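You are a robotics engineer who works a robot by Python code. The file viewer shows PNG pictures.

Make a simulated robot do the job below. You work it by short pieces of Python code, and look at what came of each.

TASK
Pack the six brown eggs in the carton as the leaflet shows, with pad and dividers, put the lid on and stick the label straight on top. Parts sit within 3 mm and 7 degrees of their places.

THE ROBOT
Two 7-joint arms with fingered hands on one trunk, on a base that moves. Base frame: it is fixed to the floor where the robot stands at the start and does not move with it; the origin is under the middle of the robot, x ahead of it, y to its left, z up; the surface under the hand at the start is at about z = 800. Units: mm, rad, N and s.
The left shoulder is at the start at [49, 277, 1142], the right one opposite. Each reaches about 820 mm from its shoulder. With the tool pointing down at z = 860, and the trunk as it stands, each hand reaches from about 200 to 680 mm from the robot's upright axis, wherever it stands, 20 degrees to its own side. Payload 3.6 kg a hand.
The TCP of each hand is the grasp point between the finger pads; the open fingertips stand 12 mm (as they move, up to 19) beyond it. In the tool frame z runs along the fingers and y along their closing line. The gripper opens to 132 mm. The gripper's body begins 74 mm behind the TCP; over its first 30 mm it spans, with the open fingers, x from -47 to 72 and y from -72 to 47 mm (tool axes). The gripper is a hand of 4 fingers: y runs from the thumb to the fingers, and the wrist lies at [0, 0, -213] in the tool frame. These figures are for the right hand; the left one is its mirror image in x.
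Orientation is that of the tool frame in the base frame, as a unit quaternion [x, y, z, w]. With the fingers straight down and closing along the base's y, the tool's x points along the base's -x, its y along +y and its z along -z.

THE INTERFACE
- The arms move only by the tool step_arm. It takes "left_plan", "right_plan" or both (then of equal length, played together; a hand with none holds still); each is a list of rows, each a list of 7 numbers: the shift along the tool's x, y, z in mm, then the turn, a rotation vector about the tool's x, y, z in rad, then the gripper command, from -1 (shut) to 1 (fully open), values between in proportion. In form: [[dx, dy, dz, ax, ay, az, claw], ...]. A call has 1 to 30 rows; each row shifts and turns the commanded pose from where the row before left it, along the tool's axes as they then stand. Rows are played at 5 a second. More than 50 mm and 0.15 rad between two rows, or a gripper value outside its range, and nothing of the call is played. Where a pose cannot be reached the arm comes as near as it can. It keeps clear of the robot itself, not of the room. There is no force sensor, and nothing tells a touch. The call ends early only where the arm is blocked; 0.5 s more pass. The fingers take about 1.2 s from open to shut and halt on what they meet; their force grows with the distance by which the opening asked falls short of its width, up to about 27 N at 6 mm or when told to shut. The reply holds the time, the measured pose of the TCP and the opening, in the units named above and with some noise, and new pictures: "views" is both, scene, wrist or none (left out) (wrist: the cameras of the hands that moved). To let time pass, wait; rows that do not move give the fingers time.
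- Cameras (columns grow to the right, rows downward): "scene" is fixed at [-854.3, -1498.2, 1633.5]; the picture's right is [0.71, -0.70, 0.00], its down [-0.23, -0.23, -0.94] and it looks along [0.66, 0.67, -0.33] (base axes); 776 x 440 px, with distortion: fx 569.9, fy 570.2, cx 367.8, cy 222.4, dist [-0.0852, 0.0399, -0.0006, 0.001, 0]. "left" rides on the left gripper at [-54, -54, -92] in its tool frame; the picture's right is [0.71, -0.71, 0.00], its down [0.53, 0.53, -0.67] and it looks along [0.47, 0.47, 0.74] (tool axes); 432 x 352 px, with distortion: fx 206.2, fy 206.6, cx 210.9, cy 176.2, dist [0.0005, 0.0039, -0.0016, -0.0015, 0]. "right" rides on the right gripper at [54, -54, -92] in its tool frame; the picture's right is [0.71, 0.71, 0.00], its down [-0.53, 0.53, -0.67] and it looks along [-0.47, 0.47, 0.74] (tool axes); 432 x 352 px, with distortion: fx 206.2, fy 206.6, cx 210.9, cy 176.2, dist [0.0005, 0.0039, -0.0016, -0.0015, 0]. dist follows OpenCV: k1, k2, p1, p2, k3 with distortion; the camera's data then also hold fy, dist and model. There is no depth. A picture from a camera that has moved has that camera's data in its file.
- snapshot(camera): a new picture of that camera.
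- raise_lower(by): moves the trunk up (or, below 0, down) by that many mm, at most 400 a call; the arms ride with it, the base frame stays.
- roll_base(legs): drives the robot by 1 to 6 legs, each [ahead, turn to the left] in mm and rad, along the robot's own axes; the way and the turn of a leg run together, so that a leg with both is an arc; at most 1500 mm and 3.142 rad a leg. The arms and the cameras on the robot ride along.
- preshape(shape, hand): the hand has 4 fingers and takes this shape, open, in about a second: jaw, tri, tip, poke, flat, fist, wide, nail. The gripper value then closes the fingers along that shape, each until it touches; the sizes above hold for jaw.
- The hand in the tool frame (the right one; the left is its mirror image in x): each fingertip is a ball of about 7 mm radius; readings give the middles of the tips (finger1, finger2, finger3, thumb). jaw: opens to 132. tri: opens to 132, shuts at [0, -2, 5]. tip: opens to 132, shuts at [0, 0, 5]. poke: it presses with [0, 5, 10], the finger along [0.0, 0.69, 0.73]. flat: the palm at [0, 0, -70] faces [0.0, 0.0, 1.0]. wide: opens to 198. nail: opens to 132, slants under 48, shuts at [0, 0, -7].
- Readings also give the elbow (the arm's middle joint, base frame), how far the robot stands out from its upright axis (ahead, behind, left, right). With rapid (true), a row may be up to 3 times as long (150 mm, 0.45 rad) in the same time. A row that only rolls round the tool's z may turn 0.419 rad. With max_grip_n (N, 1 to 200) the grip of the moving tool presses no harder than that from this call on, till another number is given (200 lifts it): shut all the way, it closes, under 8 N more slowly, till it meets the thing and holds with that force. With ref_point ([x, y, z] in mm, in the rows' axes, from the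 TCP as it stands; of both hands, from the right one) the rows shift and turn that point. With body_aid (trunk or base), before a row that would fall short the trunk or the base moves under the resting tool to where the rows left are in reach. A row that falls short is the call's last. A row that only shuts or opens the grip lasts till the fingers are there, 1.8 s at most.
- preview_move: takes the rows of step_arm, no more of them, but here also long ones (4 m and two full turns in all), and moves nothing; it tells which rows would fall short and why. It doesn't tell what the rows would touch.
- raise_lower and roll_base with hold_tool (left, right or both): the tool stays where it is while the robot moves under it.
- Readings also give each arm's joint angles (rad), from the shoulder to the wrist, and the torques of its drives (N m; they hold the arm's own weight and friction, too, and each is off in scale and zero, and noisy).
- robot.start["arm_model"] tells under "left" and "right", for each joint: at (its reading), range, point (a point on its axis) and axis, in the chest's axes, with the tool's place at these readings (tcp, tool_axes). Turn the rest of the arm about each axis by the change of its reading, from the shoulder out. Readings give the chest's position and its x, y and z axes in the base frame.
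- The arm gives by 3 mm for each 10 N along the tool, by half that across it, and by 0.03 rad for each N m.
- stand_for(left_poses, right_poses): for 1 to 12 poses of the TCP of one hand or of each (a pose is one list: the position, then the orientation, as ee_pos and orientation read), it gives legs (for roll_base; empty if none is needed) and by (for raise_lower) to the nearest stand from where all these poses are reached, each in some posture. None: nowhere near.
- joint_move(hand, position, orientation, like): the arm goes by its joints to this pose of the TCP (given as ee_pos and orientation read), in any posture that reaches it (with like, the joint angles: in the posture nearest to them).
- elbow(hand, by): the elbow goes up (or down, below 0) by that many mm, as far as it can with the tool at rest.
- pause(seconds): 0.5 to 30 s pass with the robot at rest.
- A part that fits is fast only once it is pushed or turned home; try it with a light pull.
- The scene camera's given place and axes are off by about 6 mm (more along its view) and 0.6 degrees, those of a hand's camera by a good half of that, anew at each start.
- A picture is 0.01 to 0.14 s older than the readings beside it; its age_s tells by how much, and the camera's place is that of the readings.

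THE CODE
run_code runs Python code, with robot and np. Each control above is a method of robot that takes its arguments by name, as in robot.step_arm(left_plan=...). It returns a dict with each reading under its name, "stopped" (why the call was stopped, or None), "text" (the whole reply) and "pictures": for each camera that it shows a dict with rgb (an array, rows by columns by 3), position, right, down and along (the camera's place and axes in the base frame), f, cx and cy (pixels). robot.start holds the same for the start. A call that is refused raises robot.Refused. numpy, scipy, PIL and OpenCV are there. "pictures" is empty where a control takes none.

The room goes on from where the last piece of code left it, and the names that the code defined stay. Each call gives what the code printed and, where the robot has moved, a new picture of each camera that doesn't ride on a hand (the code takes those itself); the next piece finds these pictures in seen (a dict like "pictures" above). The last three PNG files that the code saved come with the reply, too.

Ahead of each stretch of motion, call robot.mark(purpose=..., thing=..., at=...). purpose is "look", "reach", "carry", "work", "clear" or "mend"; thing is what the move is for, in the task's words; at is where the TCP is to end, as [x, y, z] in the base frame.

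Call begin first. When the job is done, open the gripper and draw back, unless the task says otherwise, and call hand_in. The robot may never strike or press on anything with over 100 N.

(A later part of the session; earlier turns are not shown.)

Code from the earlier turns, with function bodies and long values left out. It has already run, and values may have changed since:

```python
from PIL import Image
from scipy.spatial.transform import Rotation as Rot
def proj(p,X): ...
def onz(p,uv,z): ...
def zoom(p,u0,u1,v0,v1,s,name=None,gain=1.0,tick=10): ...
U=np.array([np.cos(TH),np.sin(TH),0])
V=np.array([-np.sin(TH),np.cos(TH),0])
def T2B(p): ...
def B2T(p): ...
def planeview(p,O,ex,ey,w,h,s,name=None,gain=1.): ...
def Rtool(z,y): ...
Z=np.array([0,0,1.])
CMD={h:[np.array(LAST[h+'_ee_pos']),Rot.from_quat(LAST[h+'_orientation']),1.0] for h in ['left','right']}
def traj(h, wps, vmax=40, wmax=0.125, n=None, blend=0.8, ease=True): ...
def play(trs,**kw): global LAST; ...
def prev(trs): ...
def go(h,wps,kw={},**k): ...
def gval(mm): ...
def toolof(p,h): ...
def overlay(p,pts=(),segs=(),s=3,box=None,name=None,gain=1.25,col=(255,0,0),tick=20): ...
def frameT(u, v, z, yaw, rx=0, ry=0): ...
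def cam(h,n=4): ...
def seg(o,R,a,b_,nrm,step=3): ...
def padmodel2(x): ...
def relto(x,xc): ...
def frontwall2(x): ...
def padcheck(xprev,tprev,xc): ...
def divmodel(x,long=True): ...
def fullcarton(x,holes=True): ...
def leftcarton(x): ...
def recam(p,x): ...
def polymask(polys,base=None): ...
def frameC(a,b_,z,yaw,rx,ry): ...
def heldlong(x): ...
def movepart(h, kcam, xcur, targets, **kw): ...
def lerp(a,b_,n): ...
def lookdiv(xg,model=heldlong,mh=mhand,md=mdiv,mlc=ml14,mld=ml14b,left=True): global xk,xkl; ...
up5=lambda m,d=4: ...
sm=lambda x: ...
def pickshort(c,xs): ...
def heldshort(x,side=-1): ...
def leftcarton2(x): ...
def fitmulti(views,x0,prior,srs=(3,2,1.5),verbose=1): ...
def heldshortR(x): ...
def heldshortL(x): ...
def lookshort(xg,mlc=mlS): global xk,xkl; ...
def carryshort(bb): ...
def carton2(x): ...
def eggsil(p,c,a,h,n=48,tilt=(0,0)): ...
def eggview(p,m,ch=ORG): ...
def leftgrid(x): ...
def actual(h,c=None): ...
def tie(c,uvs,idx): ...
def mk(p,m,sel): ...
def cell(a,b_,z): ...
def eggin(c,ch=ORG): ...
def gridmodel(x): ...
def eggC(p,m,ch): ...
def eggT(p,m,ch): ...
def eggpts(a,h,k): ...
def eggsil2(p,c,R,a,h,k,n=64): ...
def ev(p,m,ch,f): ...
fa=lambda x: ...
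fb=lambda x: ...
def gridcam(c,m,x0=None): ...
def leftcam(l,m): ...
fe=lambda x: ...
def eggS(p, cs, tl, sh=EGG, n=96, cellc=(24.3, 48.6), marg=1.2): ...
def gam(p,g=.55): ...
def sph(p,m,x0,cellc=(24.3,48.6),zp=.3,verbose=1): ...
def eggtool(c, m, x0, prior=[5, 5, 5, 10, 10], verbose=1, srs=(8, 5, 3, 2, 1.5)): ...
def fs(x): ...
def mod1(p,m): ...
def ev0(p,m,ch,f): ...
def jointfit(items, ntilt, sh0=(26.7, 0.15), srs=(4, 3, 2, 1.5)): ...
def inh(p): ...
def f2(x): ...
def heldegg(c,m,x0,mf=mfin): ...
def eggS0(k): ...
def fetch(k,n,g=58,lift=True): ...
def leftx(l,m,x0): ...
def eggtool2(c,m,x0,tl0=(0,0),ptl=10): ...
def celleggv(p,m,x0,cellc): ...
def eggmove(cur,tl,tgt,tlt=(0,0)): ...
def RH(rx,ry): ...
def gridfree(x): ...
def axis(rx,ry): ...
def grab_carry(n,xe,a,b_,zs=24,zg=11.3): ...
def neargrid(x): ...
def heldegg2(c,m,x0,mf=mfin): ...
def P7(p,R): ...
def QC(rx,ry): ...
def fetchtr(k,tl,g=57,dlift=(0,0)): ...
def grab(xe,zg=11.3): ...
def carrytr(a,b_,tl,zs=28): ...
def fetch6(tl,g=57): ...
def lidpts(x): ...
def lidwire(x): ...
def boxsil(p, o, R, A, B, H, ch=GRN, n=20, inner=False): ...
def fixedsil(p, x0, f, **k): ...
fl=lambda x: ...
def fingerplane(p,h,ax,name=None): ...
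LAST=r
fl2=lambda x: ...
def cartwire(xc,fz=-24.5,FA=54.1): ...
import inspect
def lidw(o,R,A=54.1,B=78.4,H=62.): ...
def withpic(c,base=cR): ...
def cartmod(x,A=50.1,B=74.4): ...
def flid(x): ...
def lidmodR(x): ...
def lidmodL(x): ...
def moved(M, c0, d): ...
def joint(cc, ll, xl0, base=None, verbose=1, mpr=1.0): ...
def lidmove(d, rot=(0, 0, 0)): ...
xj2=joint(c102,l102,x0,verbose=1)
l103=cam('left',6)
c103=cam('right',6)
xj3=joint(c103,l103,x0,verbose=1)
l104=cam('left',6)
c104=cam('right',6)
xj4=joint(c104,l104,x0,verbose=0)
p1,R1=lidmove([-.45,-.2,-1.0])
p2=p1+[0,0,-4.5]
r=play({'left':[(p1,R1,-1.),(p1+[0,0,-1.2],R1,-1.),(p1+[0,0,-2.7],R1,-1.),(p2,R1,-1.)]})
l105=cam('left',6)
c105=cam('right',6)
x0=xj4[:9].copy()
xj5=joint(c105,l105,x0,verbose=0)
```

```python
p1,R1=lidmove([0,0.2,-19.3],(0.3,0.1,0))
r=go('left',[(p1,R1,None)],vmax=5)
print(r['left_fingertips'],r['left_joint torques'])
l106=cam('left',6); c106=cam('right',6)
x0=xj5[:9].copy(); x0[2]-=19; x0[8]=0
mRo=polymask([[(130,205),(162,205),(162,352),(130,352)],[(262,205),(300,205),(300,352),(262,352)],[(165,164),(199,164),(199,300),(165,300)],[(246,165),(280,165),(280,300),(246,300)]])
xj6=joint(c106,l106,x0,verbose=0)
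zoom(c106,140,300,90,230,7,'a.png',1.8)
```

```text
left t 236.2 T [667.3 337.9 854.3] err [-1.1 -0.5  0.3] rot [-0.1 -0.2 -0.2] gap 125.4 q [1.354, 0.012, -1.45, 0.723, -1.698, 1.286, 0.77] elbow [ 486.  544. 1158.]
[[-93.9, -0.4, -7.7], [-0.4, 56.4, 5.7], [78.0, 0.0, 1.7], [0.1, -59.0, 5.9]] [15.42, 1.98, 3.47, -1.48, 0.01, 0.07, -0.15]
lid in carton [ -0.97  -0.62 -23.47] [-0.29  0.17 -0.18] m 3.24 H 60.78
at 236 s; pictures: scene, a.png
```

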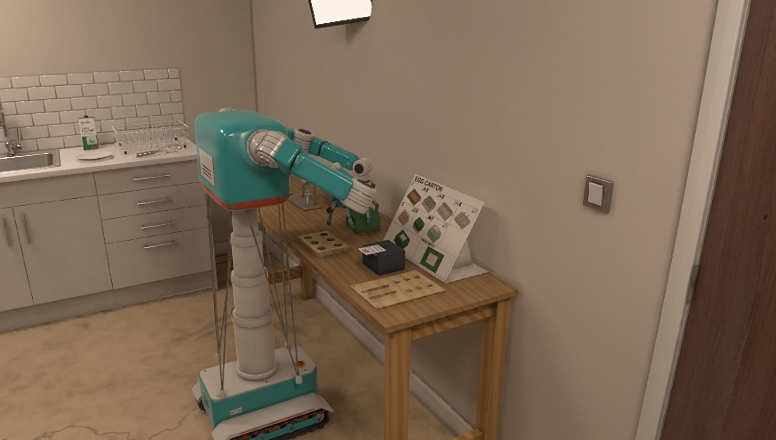

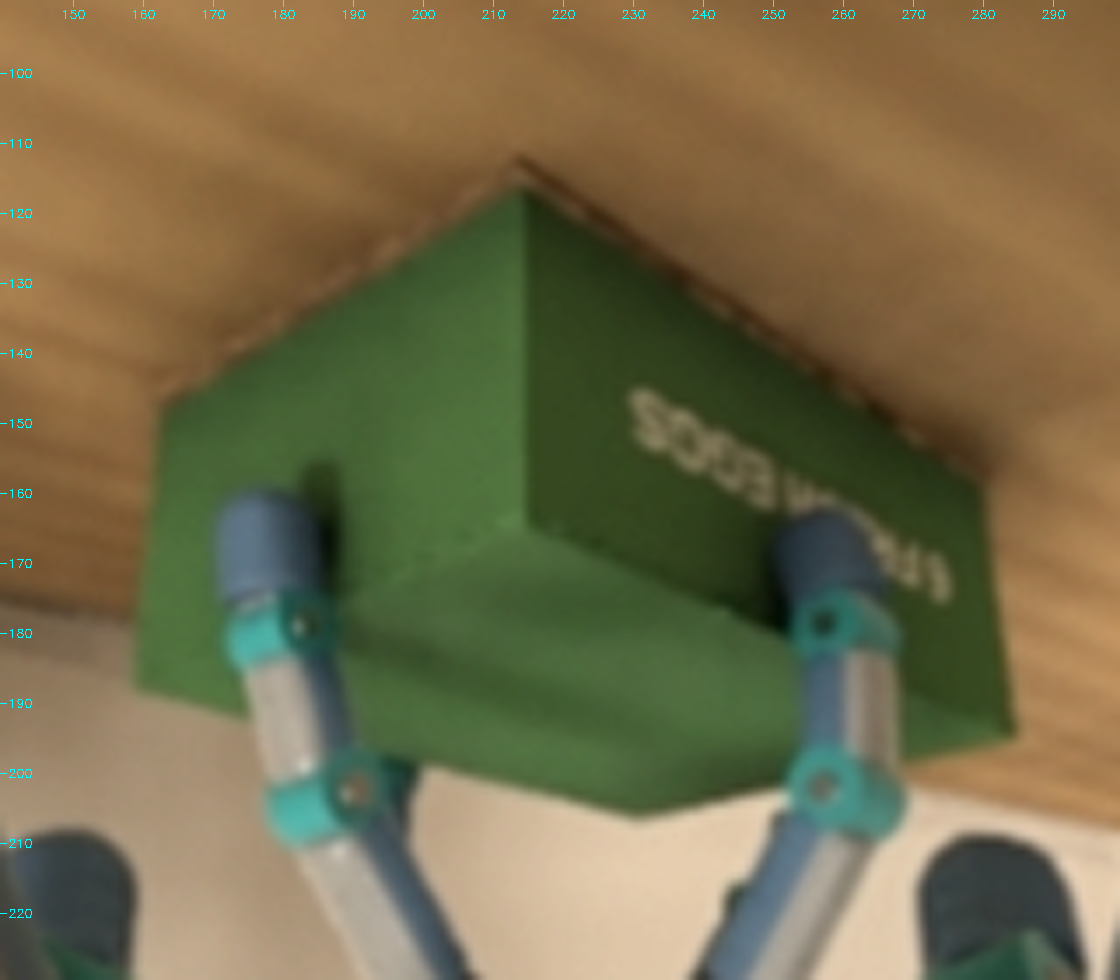

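```python
p1,R1=lidmove([0.3,0.1,-5.5])
robot.mark(purpose='work',thing='lid',at=[float(v) for v in p1])
r=go('left',[(p1,R1,None)],n=4)
print(r['left_fingertips'],r['left_joint torques'])
l107=cam('left',6); c107=cam('right',6)
x0=xj6[:9].copy(); x0[2]-=1.5; x0[8]=0
mRo=polymask([[(130,205),(162,205),(162,352),(130,352)],[(262,205),(300,205),(300,352),(262,352)],[(165,160),(199,160),(199,300),(165,300)],[(246,161),(270,161),(270,300),(246,300)]])
xj7=joint(c107,l107,x0,verbose=0)
zoom(c107,140,300,90,230,7,'a.png',1.8)
```

```text
left t 237.5 T [669.2 336.4 853.4] err [ 0.4 -2.1  4.9] rot [-0.2 -0.2 -0.2] gap 123.8 q [1.351, 0.007, -1.45, 0.71, -1.698, 1.281, 0.764] elbow [ 485.  544. 1154.]
[[-93.9, -0.4, -7.7], [-0.1, 57.5, 4.7], [78.0, 0.0, 1.7], [0.1, -59.0, 5.9]] [11.47, 1.9, 2.13, -1.25, -0.03, -0.08, -0.22]
lid in carton [ -0.72  -0.64 -23.86] [ 0.1   0.14 -0.04] m 3.22 H 60.71
at 238 s; pictures: scene, a.png
```

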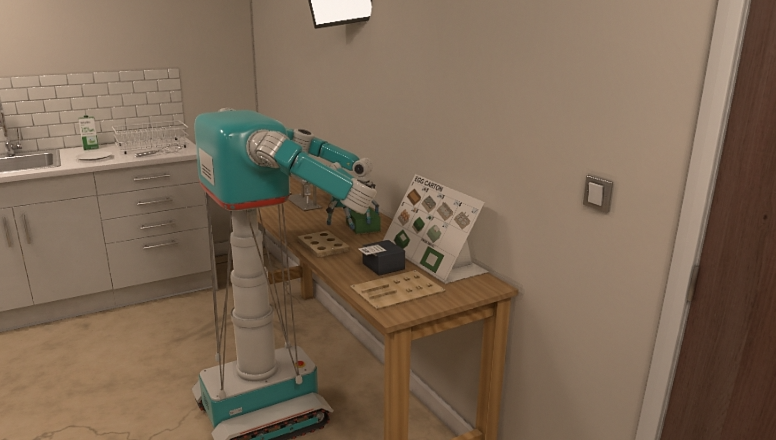

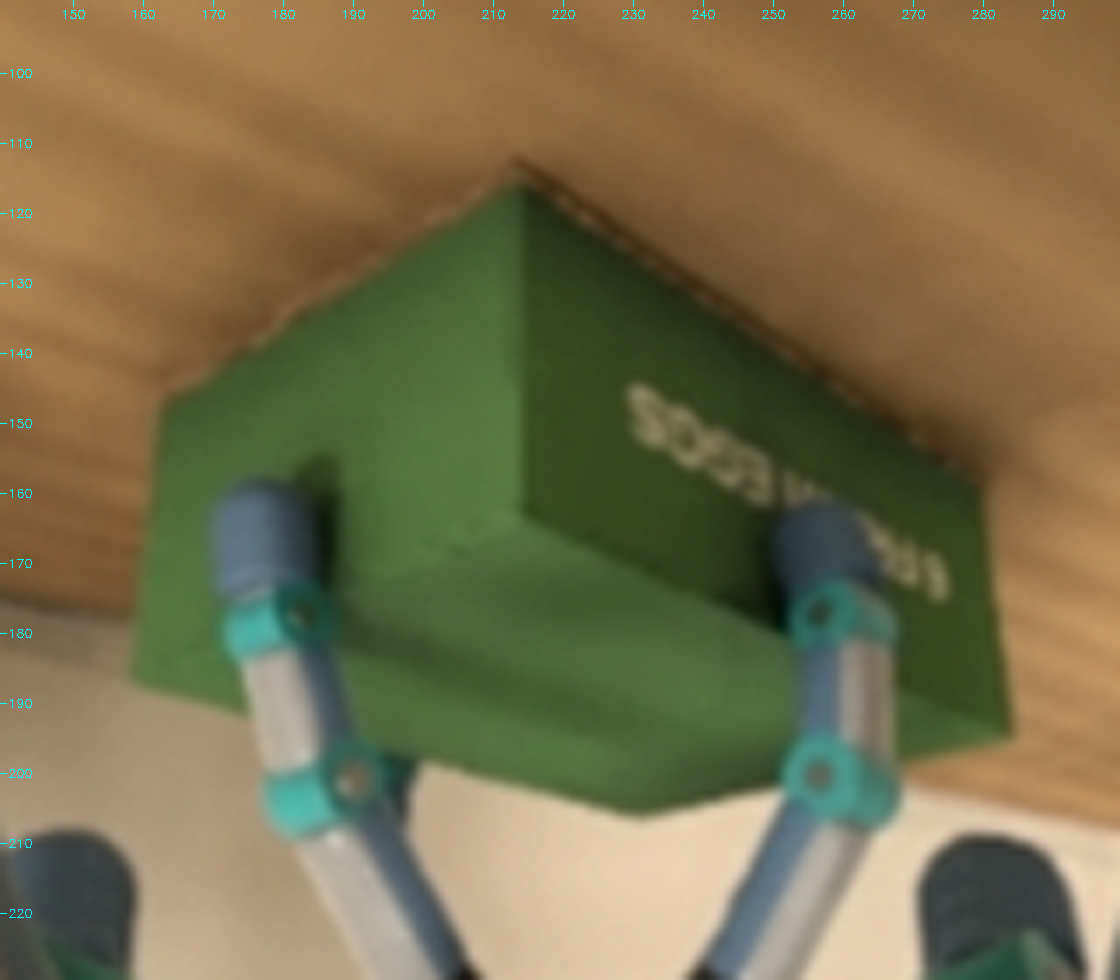

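```python
al=np.radians(15)
RLB=Rtool(-Z*np.cos(al)+U*np.sin(al),V)
print(B2T(RLB.apply([1,0,0])+T2B([0,0,0])),B2T(RLB.apply([0,0,1])+T2B([0,0,0])))
PG=T2B([465,-57,880.])
PPRE=PG-55*RLB.apply([0,0,1])
ROL=Rot.from_euler('z',np.radians(42))*CMD['left'][1]
POL=T2B([685,530,925.])
pl0=CMD['left'][0]
trl=traj('left',[(pl0+[0,0,40],None,1.,14),(pl0+[0,0,62]+25*V,None,1.),(POL,ROL,1.)],vmax=35)
trr=traj('right',[(PPRE,RLB,gval(80))],vmax=30,n=len(trl))
prev({'left':trl,'right':trr})
# the later placing pose
RPL=Rot.from_euler('z',np.radians(78.8))*RLB
prev({'right':traj('right',[(PPRE,RLB,None),(PG,RLB,None),(PG+[0,0,40],RLB,None),(cell(0,-29,70),RPL,None),(cell(0,-29,42),RPL,None)],vmax=60,wmax=.3)})
```

```text
[-0.96592583  0.         -0.25881905] [ 0.25881905 -0.         -0.96592583]
15 every row is in reach
left fingertips at the last pose, as now bent (base frame): [[783.0, 407.0, 934.0], [751.0, 302.0, 920.0], [825.0, 241.0, 922.0], [863.0, 331.0, 919.0]]
right fingertips at the last pose, as now bent (base frame): [[350.0, -160.0, 907.0], [438.0, -109.0, 926.0], [485.0, -199.0, 945.0], [397.0, -249.0, 926.0]]
16 right hand would fall short: row 15, 16 (row 15: the arm would meet the other arm; short by 9.0 mm and 0.035 rad; the last pose is in reach with the trunk moved by -200.0 mm; with body_aid the robot looks for a place from which the rows are in reach)
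right fingertips at the last pose, as now bent (base frame): [[694.0, 55.0, 845.0], [662.0, 151.0, 864.0], [759.0, 180.0, 883.0], [791.0, 84.0, 864.0]]
at 238 s; pictures: scene
```

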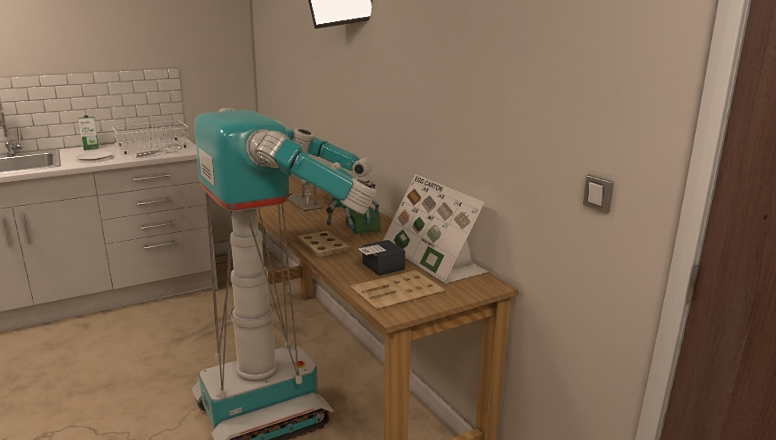

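```python
robot.mark(purpose='clear',thing='lid',at=[float(v) for v in POL])
pl0=CMD['left'][0]+[0,0,4.]; R0=CMD['left'][1]
r=play({'left':[(pl0,R0,-1.),(pl0,R0,1.)]})
print(r['left_fingertips'])
c108=cam('right',4)
zoom(c108,140,300,90,230,7,'a.png',1.8)
```

```text
left t 239.6 T [668.4 337.6 852. ] err [-0.4 -0.9 -0.5] rot [-0.1 -0.2 -0.2] gap 194.4 q [1.353, 0.009, -1.452, 0.717, -1.698, 1.285, 0.768] elbow [ 488.  545. 1152.]
[[-104.1, 0.7, -16.4], [-0.8, 104.2, -18.0], [102.2, 0.6, -14.7], [-1.2, -102.6, -17.2]]
at 240 s; pictures: scene, a.png
```

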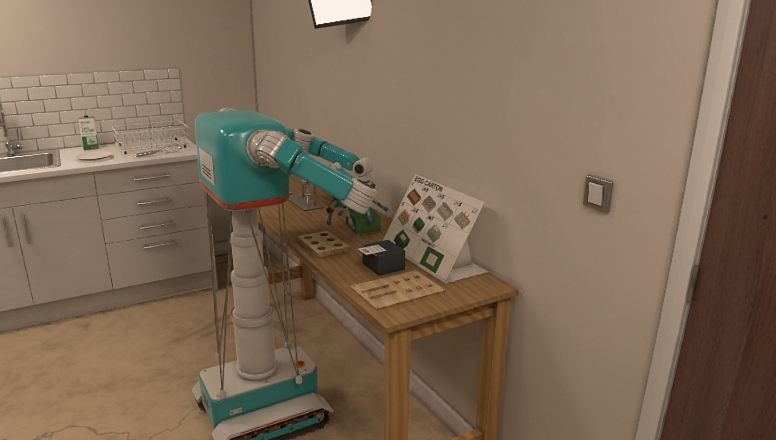

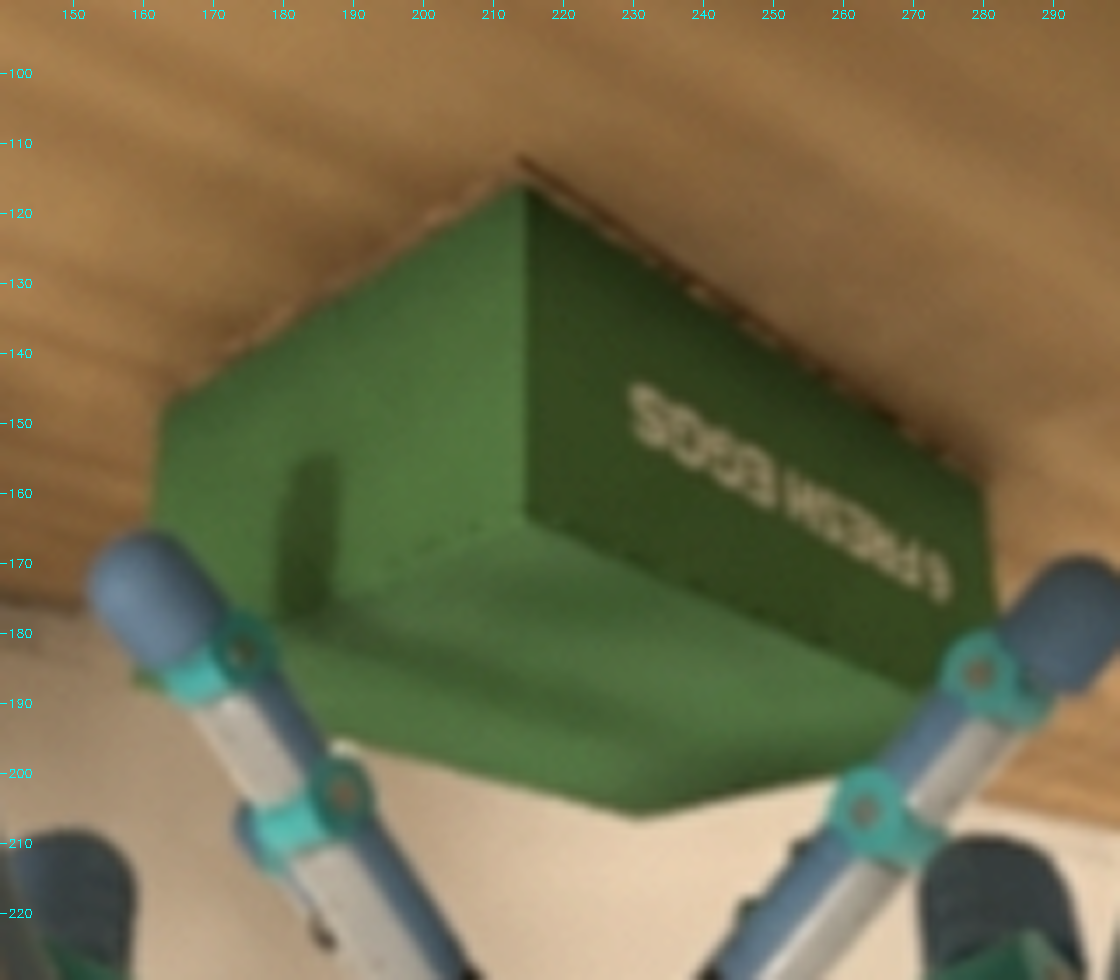

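```python
robot.mark(purpose='reach',thing='label',at=[float(v) for v in PG])
r=robot.preshape(shape='tip',hand='right'); print(r['right_fingertips'])
CMD['right'][2]=1.
pl0=CMD['left'][0]
trl=traj('left',[(pl0+[0,0,30],None,1.,14),(pl0+[0,0,55]+25*V,None,1.),(POL,ROL,1.)],vmax=35)
trr=traj('right',[(PPRE,RLB,gval(84))],vmax=30,n=len(trl))
r=play({'left':trl,'right':trr},max_grip_n=5)
print(r['right_fingertips'])
l109=cam('left',4); c109=cam('right',4)
zoom(l109,0,432,0,352,2.5,'a.png',1.3)
zoom(c109,0,432,0,352,2.5,'b.png',1.3)
```

```text
[[93.1, 0.0, -6.5], [0.5, 73.0, 5.0], [-93.6, 0.5, -7.2], [0.4, -73.0, 5.2]]
left t 243.2 T [685.7 529.2 926. ] err [ 0.7 -0.8  1. ] rot [ 0.  -0.3 -0.1] gap 196.0 q [1.325, 0.649, -1.388, 1.333, -1.656, 1.375, 1.47] elbow [ 495.  733. 1206.]
right t 243.2 T [447.6 -56.4 933.2] err [-3.2  0.6  0.1] rot [ 0.2 -0.1 -0. ] gap 88.7 q [0.553, 1.85, -1.147, 2.477, 0.97, -0.841, -0.456] elbow [ 232. -228. 1308.]
[[96.6, 0.0, -9.3], [0.2, 49.1, 4.9], [-97.6, 0.2, -9.4], [0.1, -51.6, 6.2]]
at 243 s; pictures: scene, a.png, b.png
```

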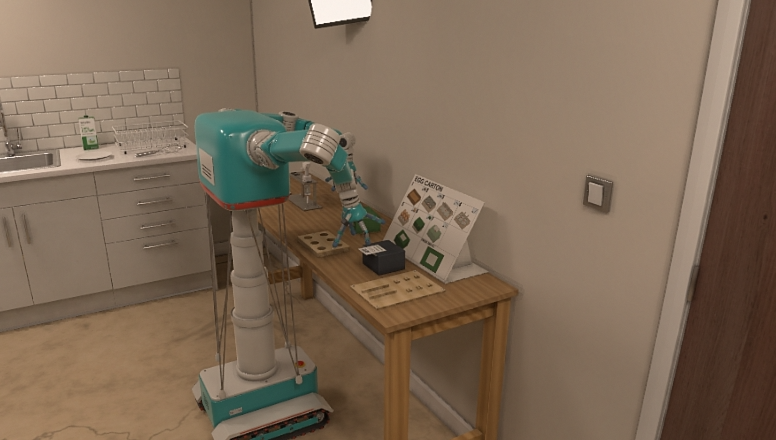

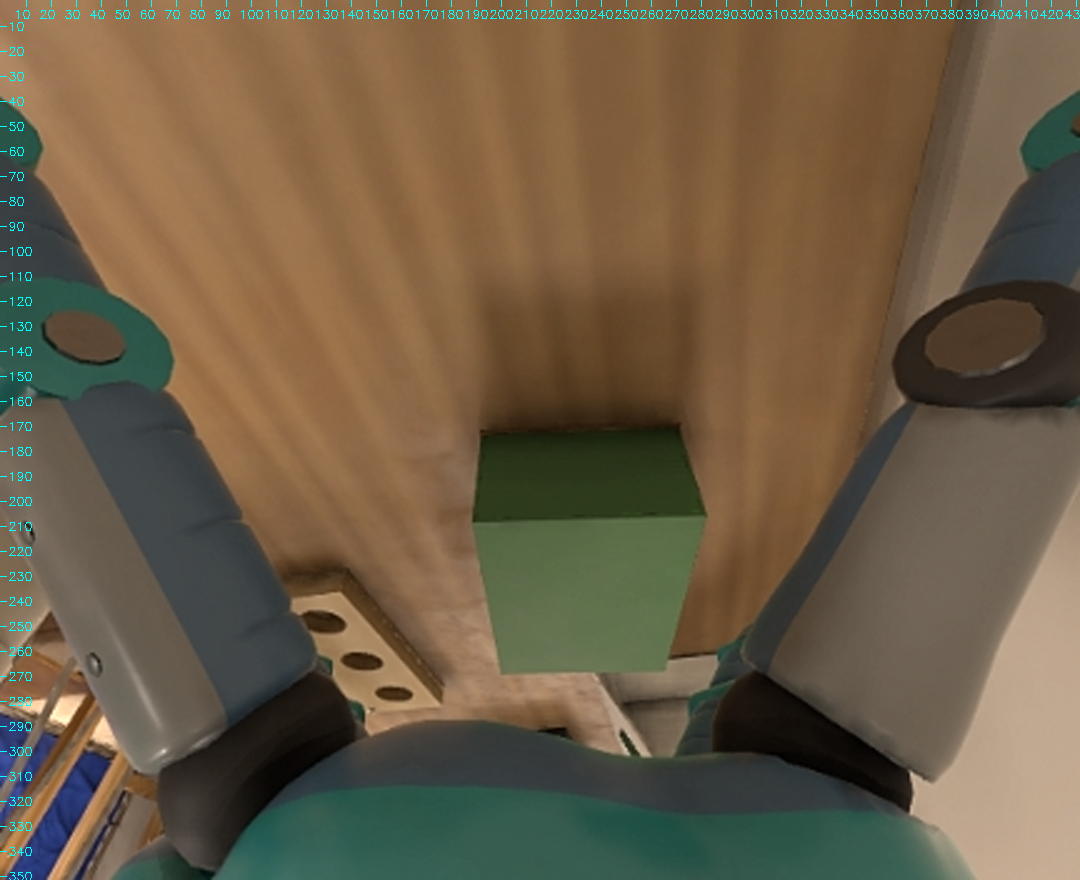

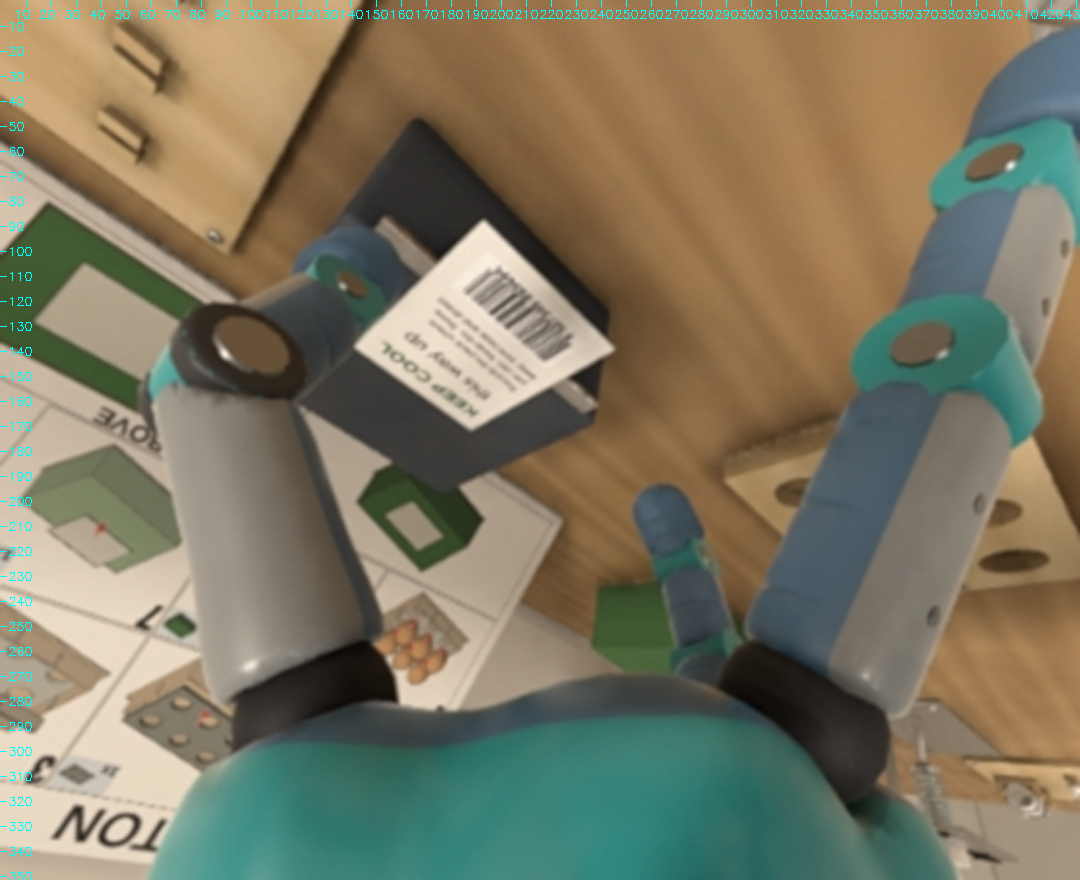

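```python
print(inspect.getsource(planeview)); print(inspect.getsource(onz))
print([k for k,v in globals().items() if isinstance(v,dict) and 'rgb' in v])
zoom(c109,130,260,70,200,8,'a.png',1.1,10)
for q in [(193,87.5),(245.5,139),(188.5,171.5),(141.5,137.5)]: print(B2T(onz(c109,q,874.7)).round(1))
```

```text
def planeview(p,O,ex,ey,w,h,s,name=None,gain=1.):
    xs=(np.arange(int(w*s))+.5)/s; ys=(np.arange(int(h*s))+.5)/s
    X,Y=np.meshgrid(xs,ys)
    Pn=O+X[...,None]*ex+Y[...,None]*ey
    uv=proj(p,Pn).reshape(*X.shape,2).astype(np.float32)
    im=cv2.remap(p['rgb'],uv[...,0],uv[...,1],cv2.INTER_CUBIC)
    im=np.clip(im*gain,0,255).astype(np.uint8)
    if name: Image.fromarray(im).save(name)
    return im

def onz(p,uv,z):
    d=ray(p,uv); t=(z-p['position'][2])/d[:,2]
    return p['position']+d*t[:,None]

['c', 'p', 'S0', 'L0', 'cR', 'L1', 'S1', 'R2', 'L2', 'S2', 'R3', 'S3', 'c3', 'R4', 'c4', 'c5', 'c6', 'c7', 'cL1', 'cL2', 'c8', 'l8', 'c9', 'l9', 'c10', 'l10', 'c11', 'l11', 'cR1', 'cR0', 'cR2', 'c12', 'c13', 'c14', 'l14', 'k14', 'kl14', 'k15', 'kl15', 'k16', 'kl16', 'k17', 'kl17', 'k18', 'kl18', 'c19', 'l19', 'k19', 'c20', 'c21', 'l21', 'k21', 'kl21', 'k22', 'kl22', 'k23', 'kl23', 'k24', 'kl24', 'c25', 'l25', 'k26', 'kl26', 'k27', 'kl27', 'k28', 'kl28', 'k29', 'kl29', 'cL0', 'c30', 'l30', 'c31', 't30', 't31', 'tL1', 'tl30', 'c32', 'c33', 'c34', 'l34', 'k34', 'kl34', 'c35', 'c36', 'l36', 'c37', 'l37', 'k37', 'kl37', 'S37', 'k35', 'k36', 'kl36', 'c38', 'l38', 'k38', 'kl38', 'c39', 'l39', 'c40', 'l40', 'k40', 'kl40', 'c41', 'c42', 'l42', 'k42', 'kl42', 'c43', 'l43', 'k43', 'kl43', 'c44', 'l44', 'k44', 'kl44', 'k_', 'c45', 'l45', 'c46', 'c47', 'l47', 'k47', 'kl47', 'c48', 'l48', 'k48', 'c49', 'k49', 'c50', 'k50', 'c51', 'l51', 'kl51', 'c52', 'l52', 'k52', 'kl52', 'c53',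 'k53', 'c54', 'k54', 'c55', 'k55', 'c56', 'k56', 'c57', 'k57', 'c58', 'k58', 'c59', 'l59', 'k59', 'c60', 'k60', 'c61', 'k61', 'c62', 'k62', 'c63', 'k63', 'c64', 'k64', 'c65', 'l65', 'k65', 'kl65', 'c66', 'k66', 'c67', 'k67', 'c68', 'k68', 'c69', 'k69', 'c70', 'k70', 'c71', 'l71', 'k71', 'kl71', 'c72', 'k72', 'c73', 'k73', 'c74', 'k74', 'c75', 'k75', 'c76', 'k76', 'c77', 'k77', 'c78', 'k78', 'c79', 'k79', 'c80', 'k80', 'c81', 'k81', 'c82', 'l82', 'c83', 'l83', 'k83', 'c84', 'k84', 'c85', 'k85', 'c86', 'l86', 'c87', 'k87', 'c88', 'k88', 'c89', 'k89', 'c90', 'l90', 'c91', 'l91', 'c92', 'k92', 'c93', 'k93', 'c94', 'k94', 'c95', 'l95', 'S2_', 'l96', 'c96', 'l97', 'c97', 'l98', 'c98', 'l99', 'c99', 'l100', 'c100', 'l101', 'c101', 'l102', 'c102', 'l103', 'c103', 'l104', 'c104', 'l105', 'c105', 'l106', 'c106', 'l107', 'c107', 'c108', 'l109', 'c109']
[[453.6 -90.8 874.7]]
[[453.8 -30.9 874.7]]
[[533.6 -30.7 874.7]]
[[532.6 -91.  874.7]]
at 243 s; pictures: a.png
```

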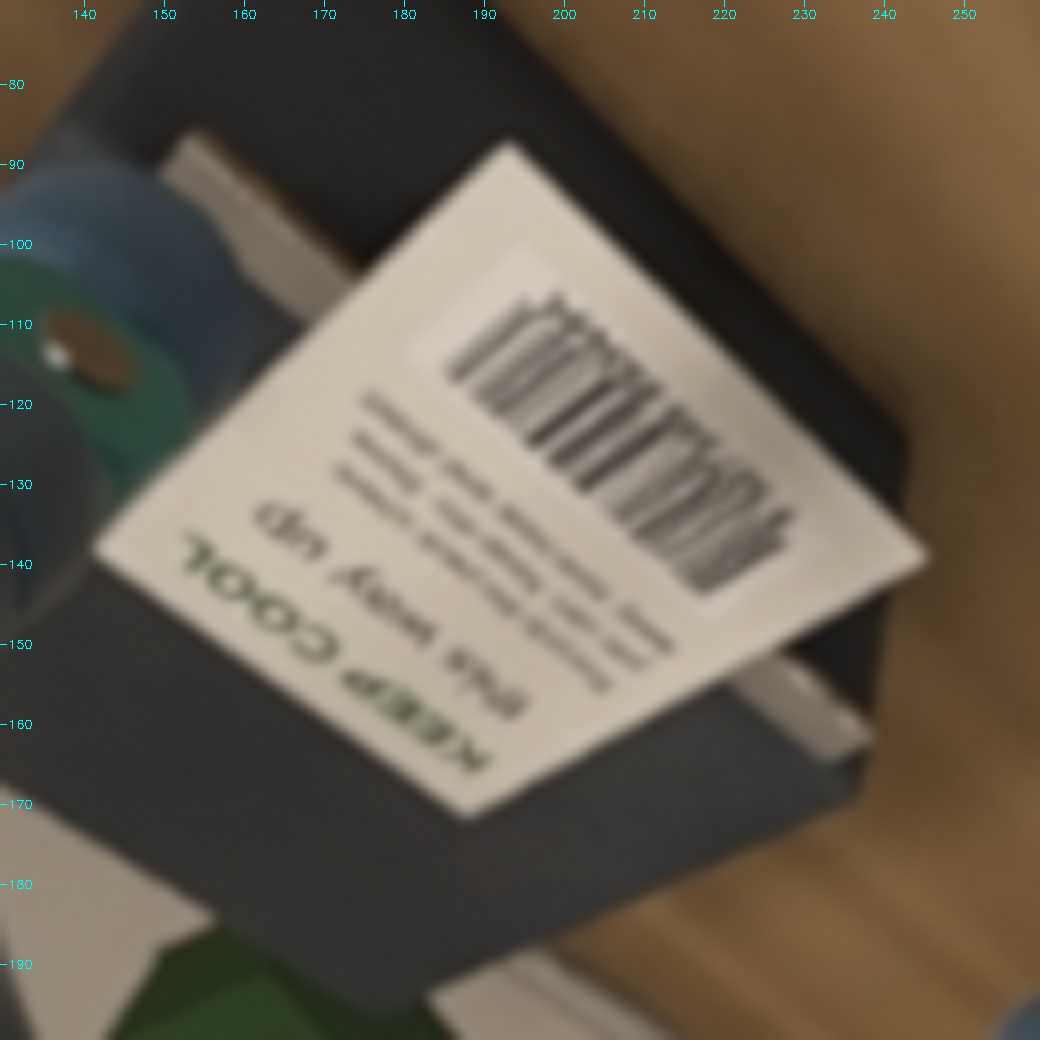

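```python
ey=-(0.55*U+Z)/np.hypot(.55,1); O=T2B([641+.55*270,160,1070])
best=[]
for k,v in list(globals().items()):
    if isinstance(v,dict) and 'rgb' in v and v['rgb'].shape[0]==352 and k[0] in 'cRl':
        X=T2B([641+.55*50,-130,850]); d=X-v['position']
        if d@v['along']>0:
            q=proj(v,X)[0]
            if 100<q[0]<330 and 20<q[1]<270: best.append((round(float(np.linalg.norm(d))),k,q.round()))
print(sorted(best,key=lambda t:t[0])[:20])
ims=[planeview(globals()[k],O,-V,ey,460,320,1.6,gain=1.2) for _,k,_q in sorted(best,key=lambda t:t[0])[:6]]
while len(ims)<6: ims.append(ims[-1]*0)
Image.fromarray(np.vstack([np.hstack(ims[i:i+2]) for i in (0,2,4)])).save('a.png')
planeview(c109,O,-V,ey,460,320,2.5,'b.png',1.2);
```

```text
[(346, 'cR0', array([154., 107.])), (413, 'R2', array([200., 225.])), (417, 'cR2', array([202., 225.])), (418, 'cR1', array([314., 209.])), (622, 'cL1', array([263., 251.])), (814, 'l90', array([222., 247.])), (815, 'l91', array([221., 247.]))]
at 243 s; pictures: a.png, b.png
```

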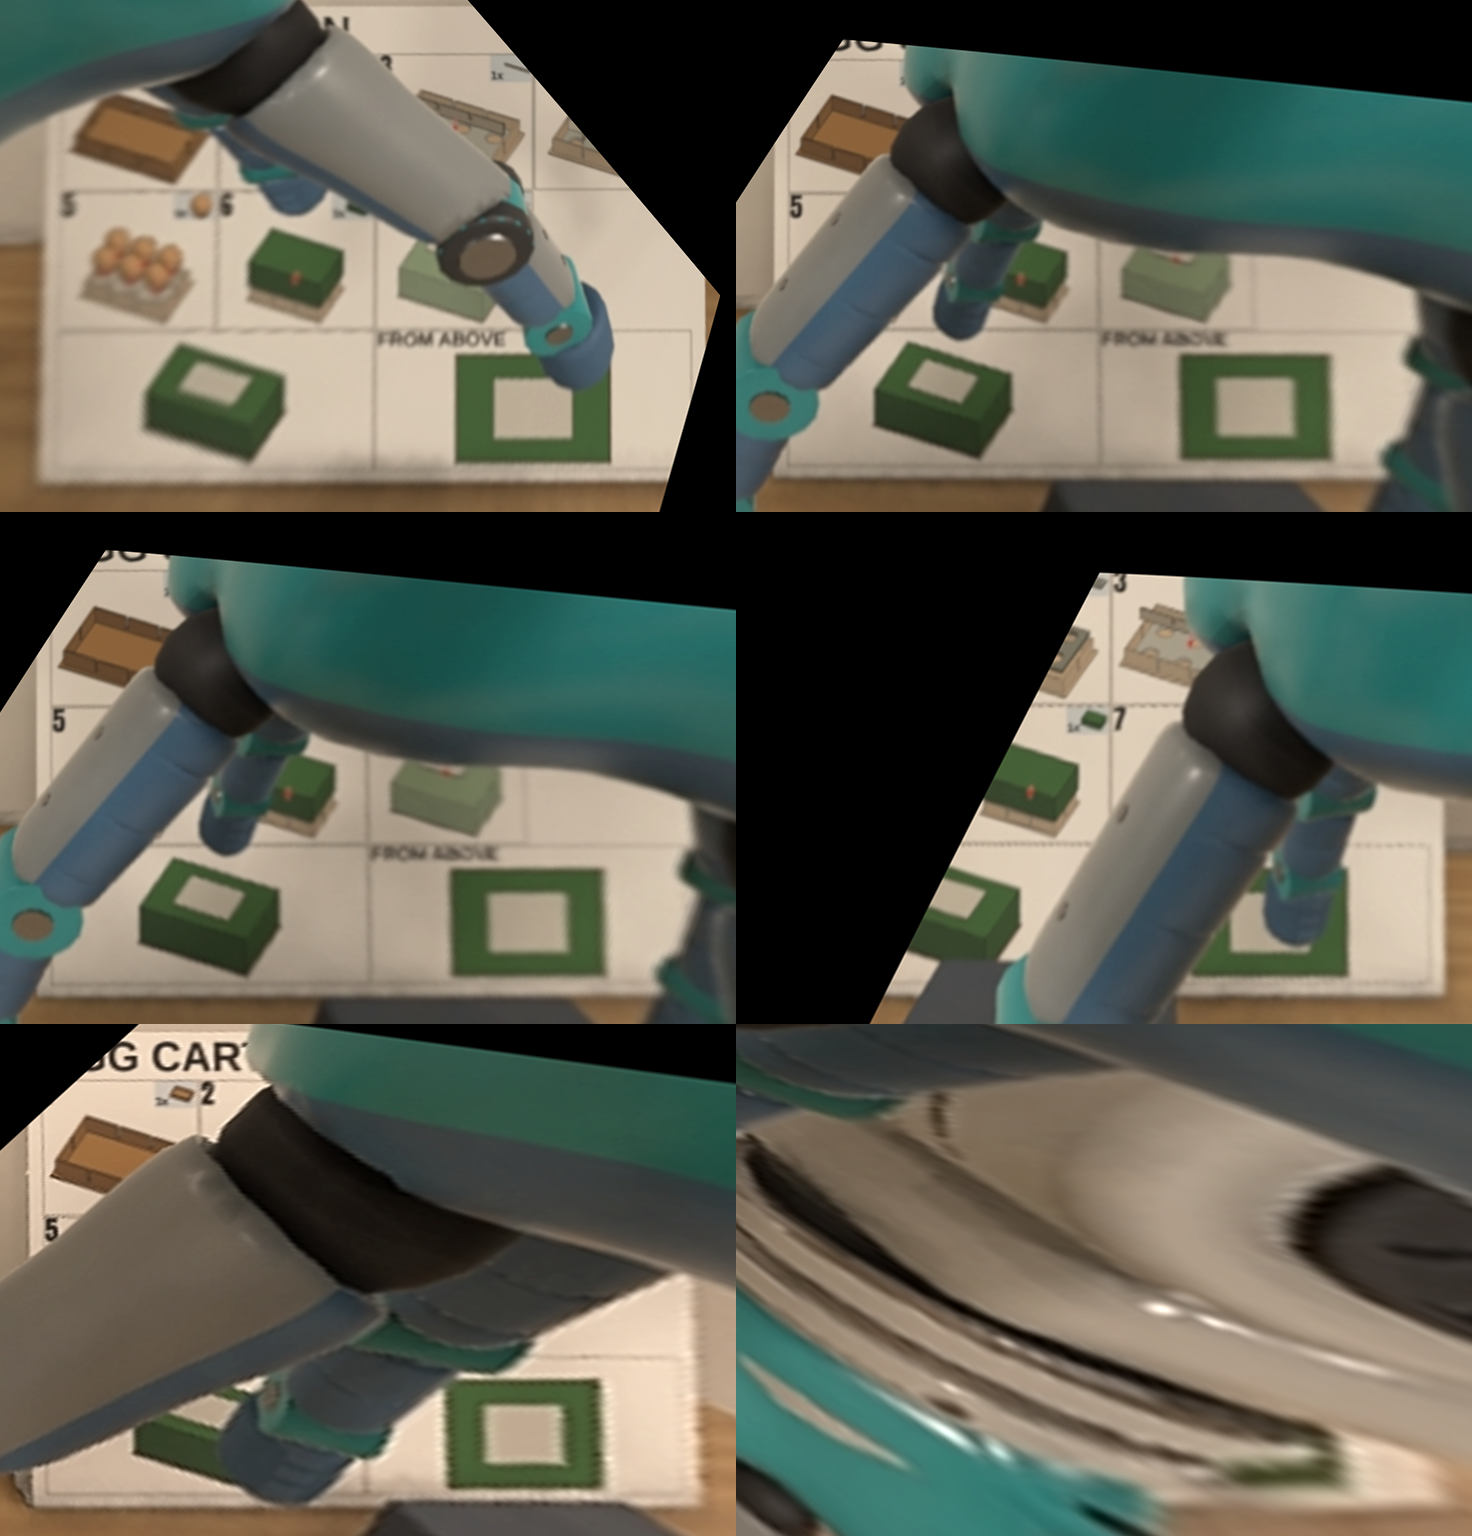

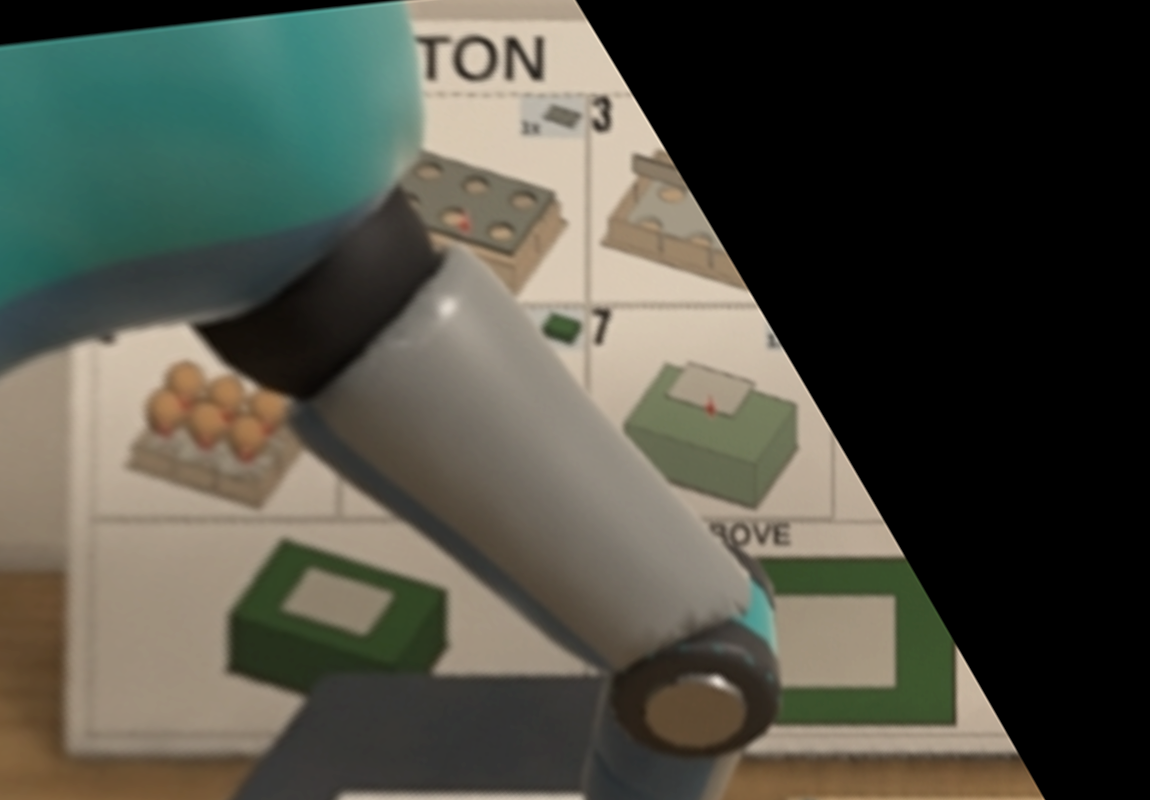

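```python
def flab(x):
    o,R=frameT(x[0],x[1],x[2],x[3]); return o,R*Rot.from_rotvec(np.radians([x[4],x[5],0])),x[6],x[7]
def labedges(o,R,A,B,ch=(.6,0,.4),n=30):
    return [(*seg(o,R,a,b_,n_,-n),-1,'step',ch) for a,b_,n_ in (((-A,-B+2,0),(-A,B-2,0),(-1,0,0)),((A,-B+2,0),(A,B-2,0),(1,0,0)),((-A+2,-B,0),(A-2,-B,0),(0,-1,0)),((-A+2,B,0),(A-2,B,0),(0,1,0)))]
labmod=lambda x:labedges(*flab(x))
xb=fitmulti([(c109,None,labmod)],np.array([493.4,-60.8,874.7,0,0,0,40,30]),[3,3,3,2,2,2,.01,.01])
xb2=fitmulti([(c109,None,labmod)],np.array([493.4,-60.8,874.7,0,0,0,40,30]),[3,3,.01,2,.01,.01,1,1])
for q in [(154,86),(238.5,162),(233,165),(149.5,91.5),(237,169),(177,196),(138,85)]: print(q,B2T(onz(c109,q,873.5)).round(1))
tp,tR=toolof(c109['raw'],'right'); print(B2T(tp),B2T(CMD['right'][0]))
for k in ('cR0','cR1','cR2','c4','c5','c6','c7','c8'):
    print(k,B2T(globals()[k]['position']).round(),proj(globals()[k],T2B([493,-61,874.7])).round())
planeview(c109,T2B([560,10,874.]),-V,-U,140,130,7,'a.png',1.4);
```

```text
fit [492.5  -61.57 876.29  -0.28  -0.06  -0.09  40.    30.  ] sd [0.2  0.09 0.23 0.09 0.18 0.12 0.01 0.01] [(30, -0.0), (30, -0.0), (30, -0.0), (30, 0.0)]
fit [494.   -60.89 874.7   -0.24   0.     0.    40.54  30.34] sd [0.05 0.04 0.01 0.08 0.01 0.01 0.05 0.04] [(30, 0.0), (30, -0.0), (30, -0.0), (30, -0.0)]
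(154, 86) [[ 476.7 -110.7  873.5]]
(238.5, 162) [[478.5 -10.9 873.5]]
(233, 165) [[486.  -10.5 873.5]]
(149.5, 91.5) [[ 483.5 -110.7  873.5]]
(237, 169) [[486.7  -3.5 873.5]]
(177, 196) [[591.8  -4.7 873.5]]
(138, 85) [[ 485.9 -119.4  873.5]]
[446.8750514  -58.4447041  933.04735622] [450.76495252 -57.         933.12592045]
cR0 [ 527. -206. 1156.] [[284.  99.]]
cR1 [ 325. -150. 1087.] [[357. 118.]]
cR2 [ 435.  123. 1086.] [[141. 164.]]
c4 [ 347. -191.  931.] [[1842.  -70.]]
c5 [ 344. -187.  930.] [[1699.   -7.]]
c6 [ 345. -192.  917.] [[3813. -183.]]
c7 [ 344. -188.  951.] [[974.  18.]]
c8 [614. 404. 968.] [[-69. 301.]]
at 243 s; pictures: a.png
```

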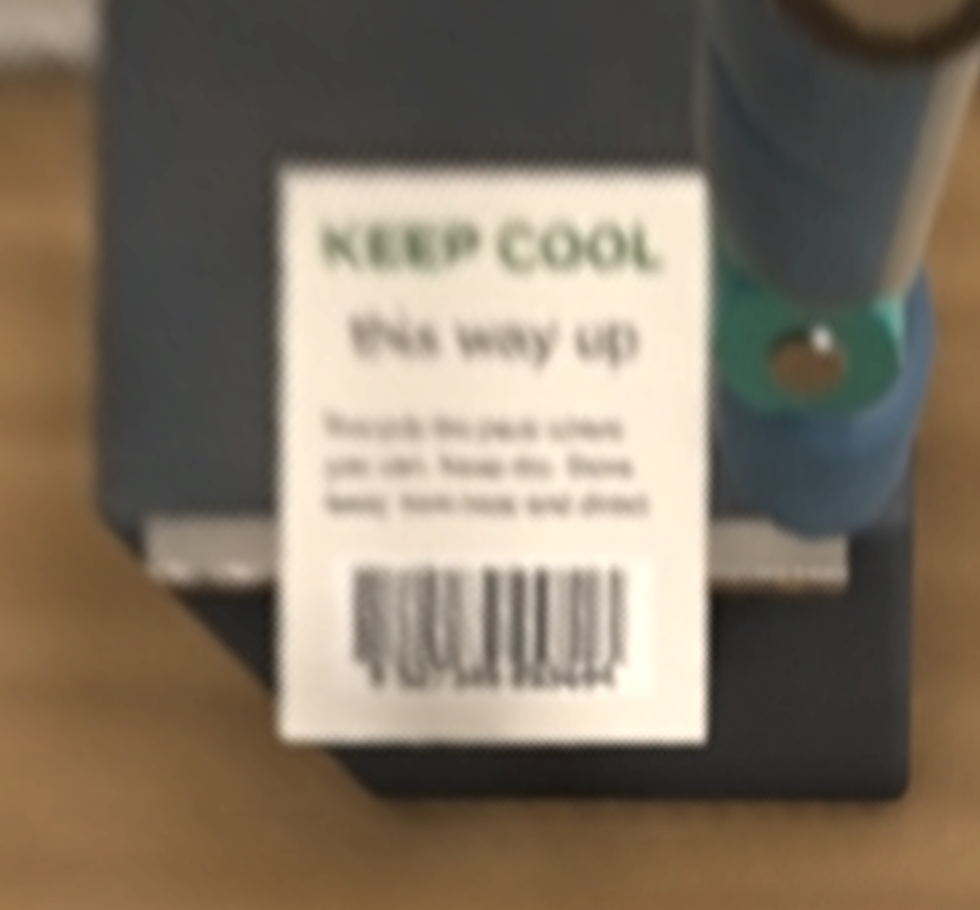

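```python
zt=RLB.apply([0,0,1])
errR=tp-CMD['right'][0]
PG=T2B([464.5,-61.2,875.3])-5*zt
robot.mark(purpose='reach',thing='label',at=[float(v) for v in PG])
r=go('right',[(PG-16*zt-errR*.8,RLB,None)],vmax=12)
print(r['right_fingertips'])
c110=cam('right',6)
tp,tR=toolof(c110['raw'],'right'); print(B2T(tp),B2T(CMD['right'][0]),(tR*RLB.inv()).as_rotvec()*57.3)
overlay(c110,segs=[(m[0][0],m[0][-1]) for m in labmod(xb)],s=2.5,name='b.png',gain=1.2)
```

```text
right t 244.6 T [460.  -59.9 893.2] err [-2.2  0.2 -2.4] rot [ 0.2 -0.1 -0.1] gap 83.9 q [0.511, 1.724, -1.173, 2.37, 0.874, -0.843, -0.442] elbow [ 248. -232. 1270.]
[[96.6, 0.0, -9.3], [0.0, 47.6, 5.2], [-95.1, 0.2, -8.1], [0.2, -48.9, 4.7]]
[460.95444358 -60.42729136 895.3954705 ] [462.17672095 -60.04423672 895.64729373] [ 0.0938639  -0.15226842 -0.13851637]
at 245 s; pictures: scene, b.png
```

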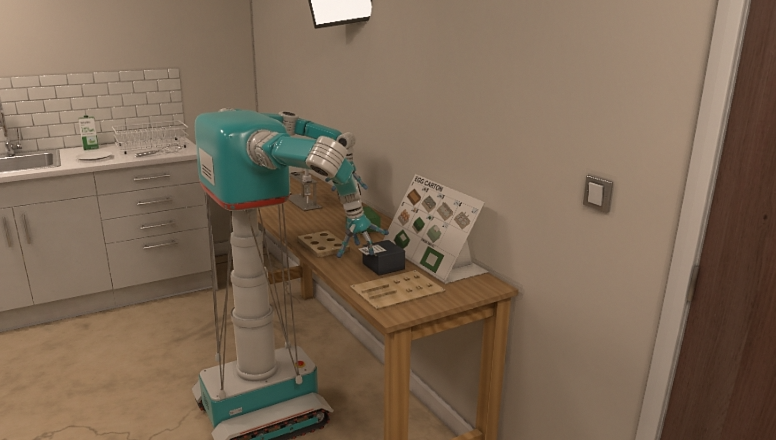

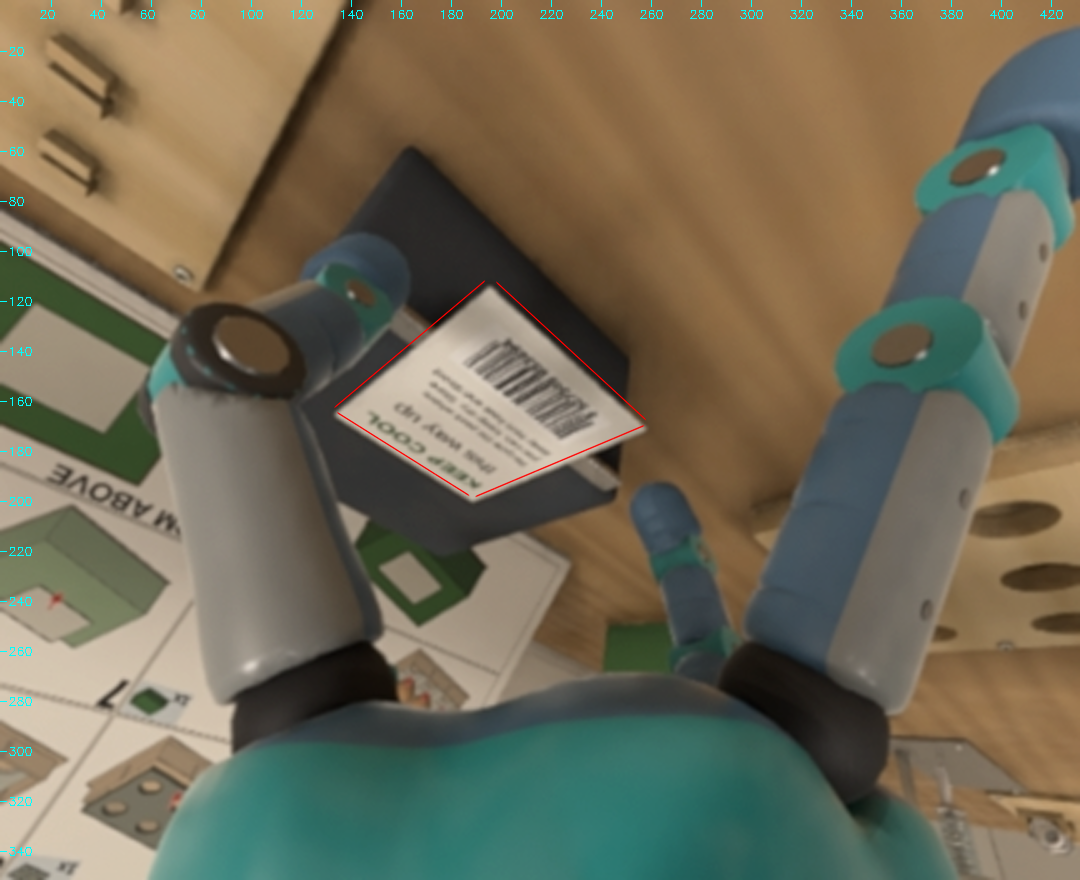

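```python
c110=cam('right',12)
tp,tR=toolof(c110['raw'],'right'); print(B2T(tp),(tR*RLB.inv()).as_rotvec()*57.3)
xb3=fitmulti([(c110,None,labmod)],xb,[3,3,3,2,2,2,.01,.01],srs=(4,3,2))
xb3b=fitmulti([(c110,None,labmod)],np.r_[xb[:6],40.2,30.2],[3,3,3,2,.05,.05,.01,.01],srs=(4,3,2))
xb4=fitmulti([(c110,None,labmod),(c109,None,labmod)],xb,[3,3,3,2,.1,.1,2,2],srs=(4,3,2))
o,R,A,B=flab(xb3b)
for q in ([-29,-30,0],[-29,30,0]): print(tR.inv().apply(o+R.apply(q)-tp).round(1))
r=LAST
pts=[tp+tR.apply(q) for q in r['right_fingertips']]
overlay(c110,pts=pts,segs=[(m[0][0],m[0][-1]) for m in labmod(xb3b)],s=6,box=(110,300,80,240),name='b.png',gain=1.2)
```

```text
[460.95444358 -60.42729136 895.3954705 ] [ 0.0938639  -0.15226842 -0.13851637]
fit [493.81 -60.24 877.19  -0.26  -0.02  -0.11  40.    30.  ] sd [0.17 0.09 0.16 0.08 0.13 0.09 0.01 0.01] [(30, -0.0), (30, 0.0), (30, -0.0), (30, 0.0)]
fit [494.4  -59.9  876.67  -0.27  -0.07  -0.11  40.2   30.2 ] sd [0.1  0.06 0.1  0.07 0.05 0.04 0.01 0.01] [(30, -0.0), (30, -0.0), (30, 0.0), (30, 0.0)]
fit [485.4  -64.83 883.99  -0.26  -0.07  -0.05  37.66  28.17] sd [0.22 0.11 0.21 0.09 0.08 0.09 0.11 0.07] [(30, 1.4), (30, 0.0), (30, 0.9), (30, 0.1), (30, -0.1), (30, -0.0), (30, -0.2), (30, -0.1)]
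[  0.7 -29.4  19.2]
[ 0.6 30.6 19.4]
at 245 s; pictures: b.png
```

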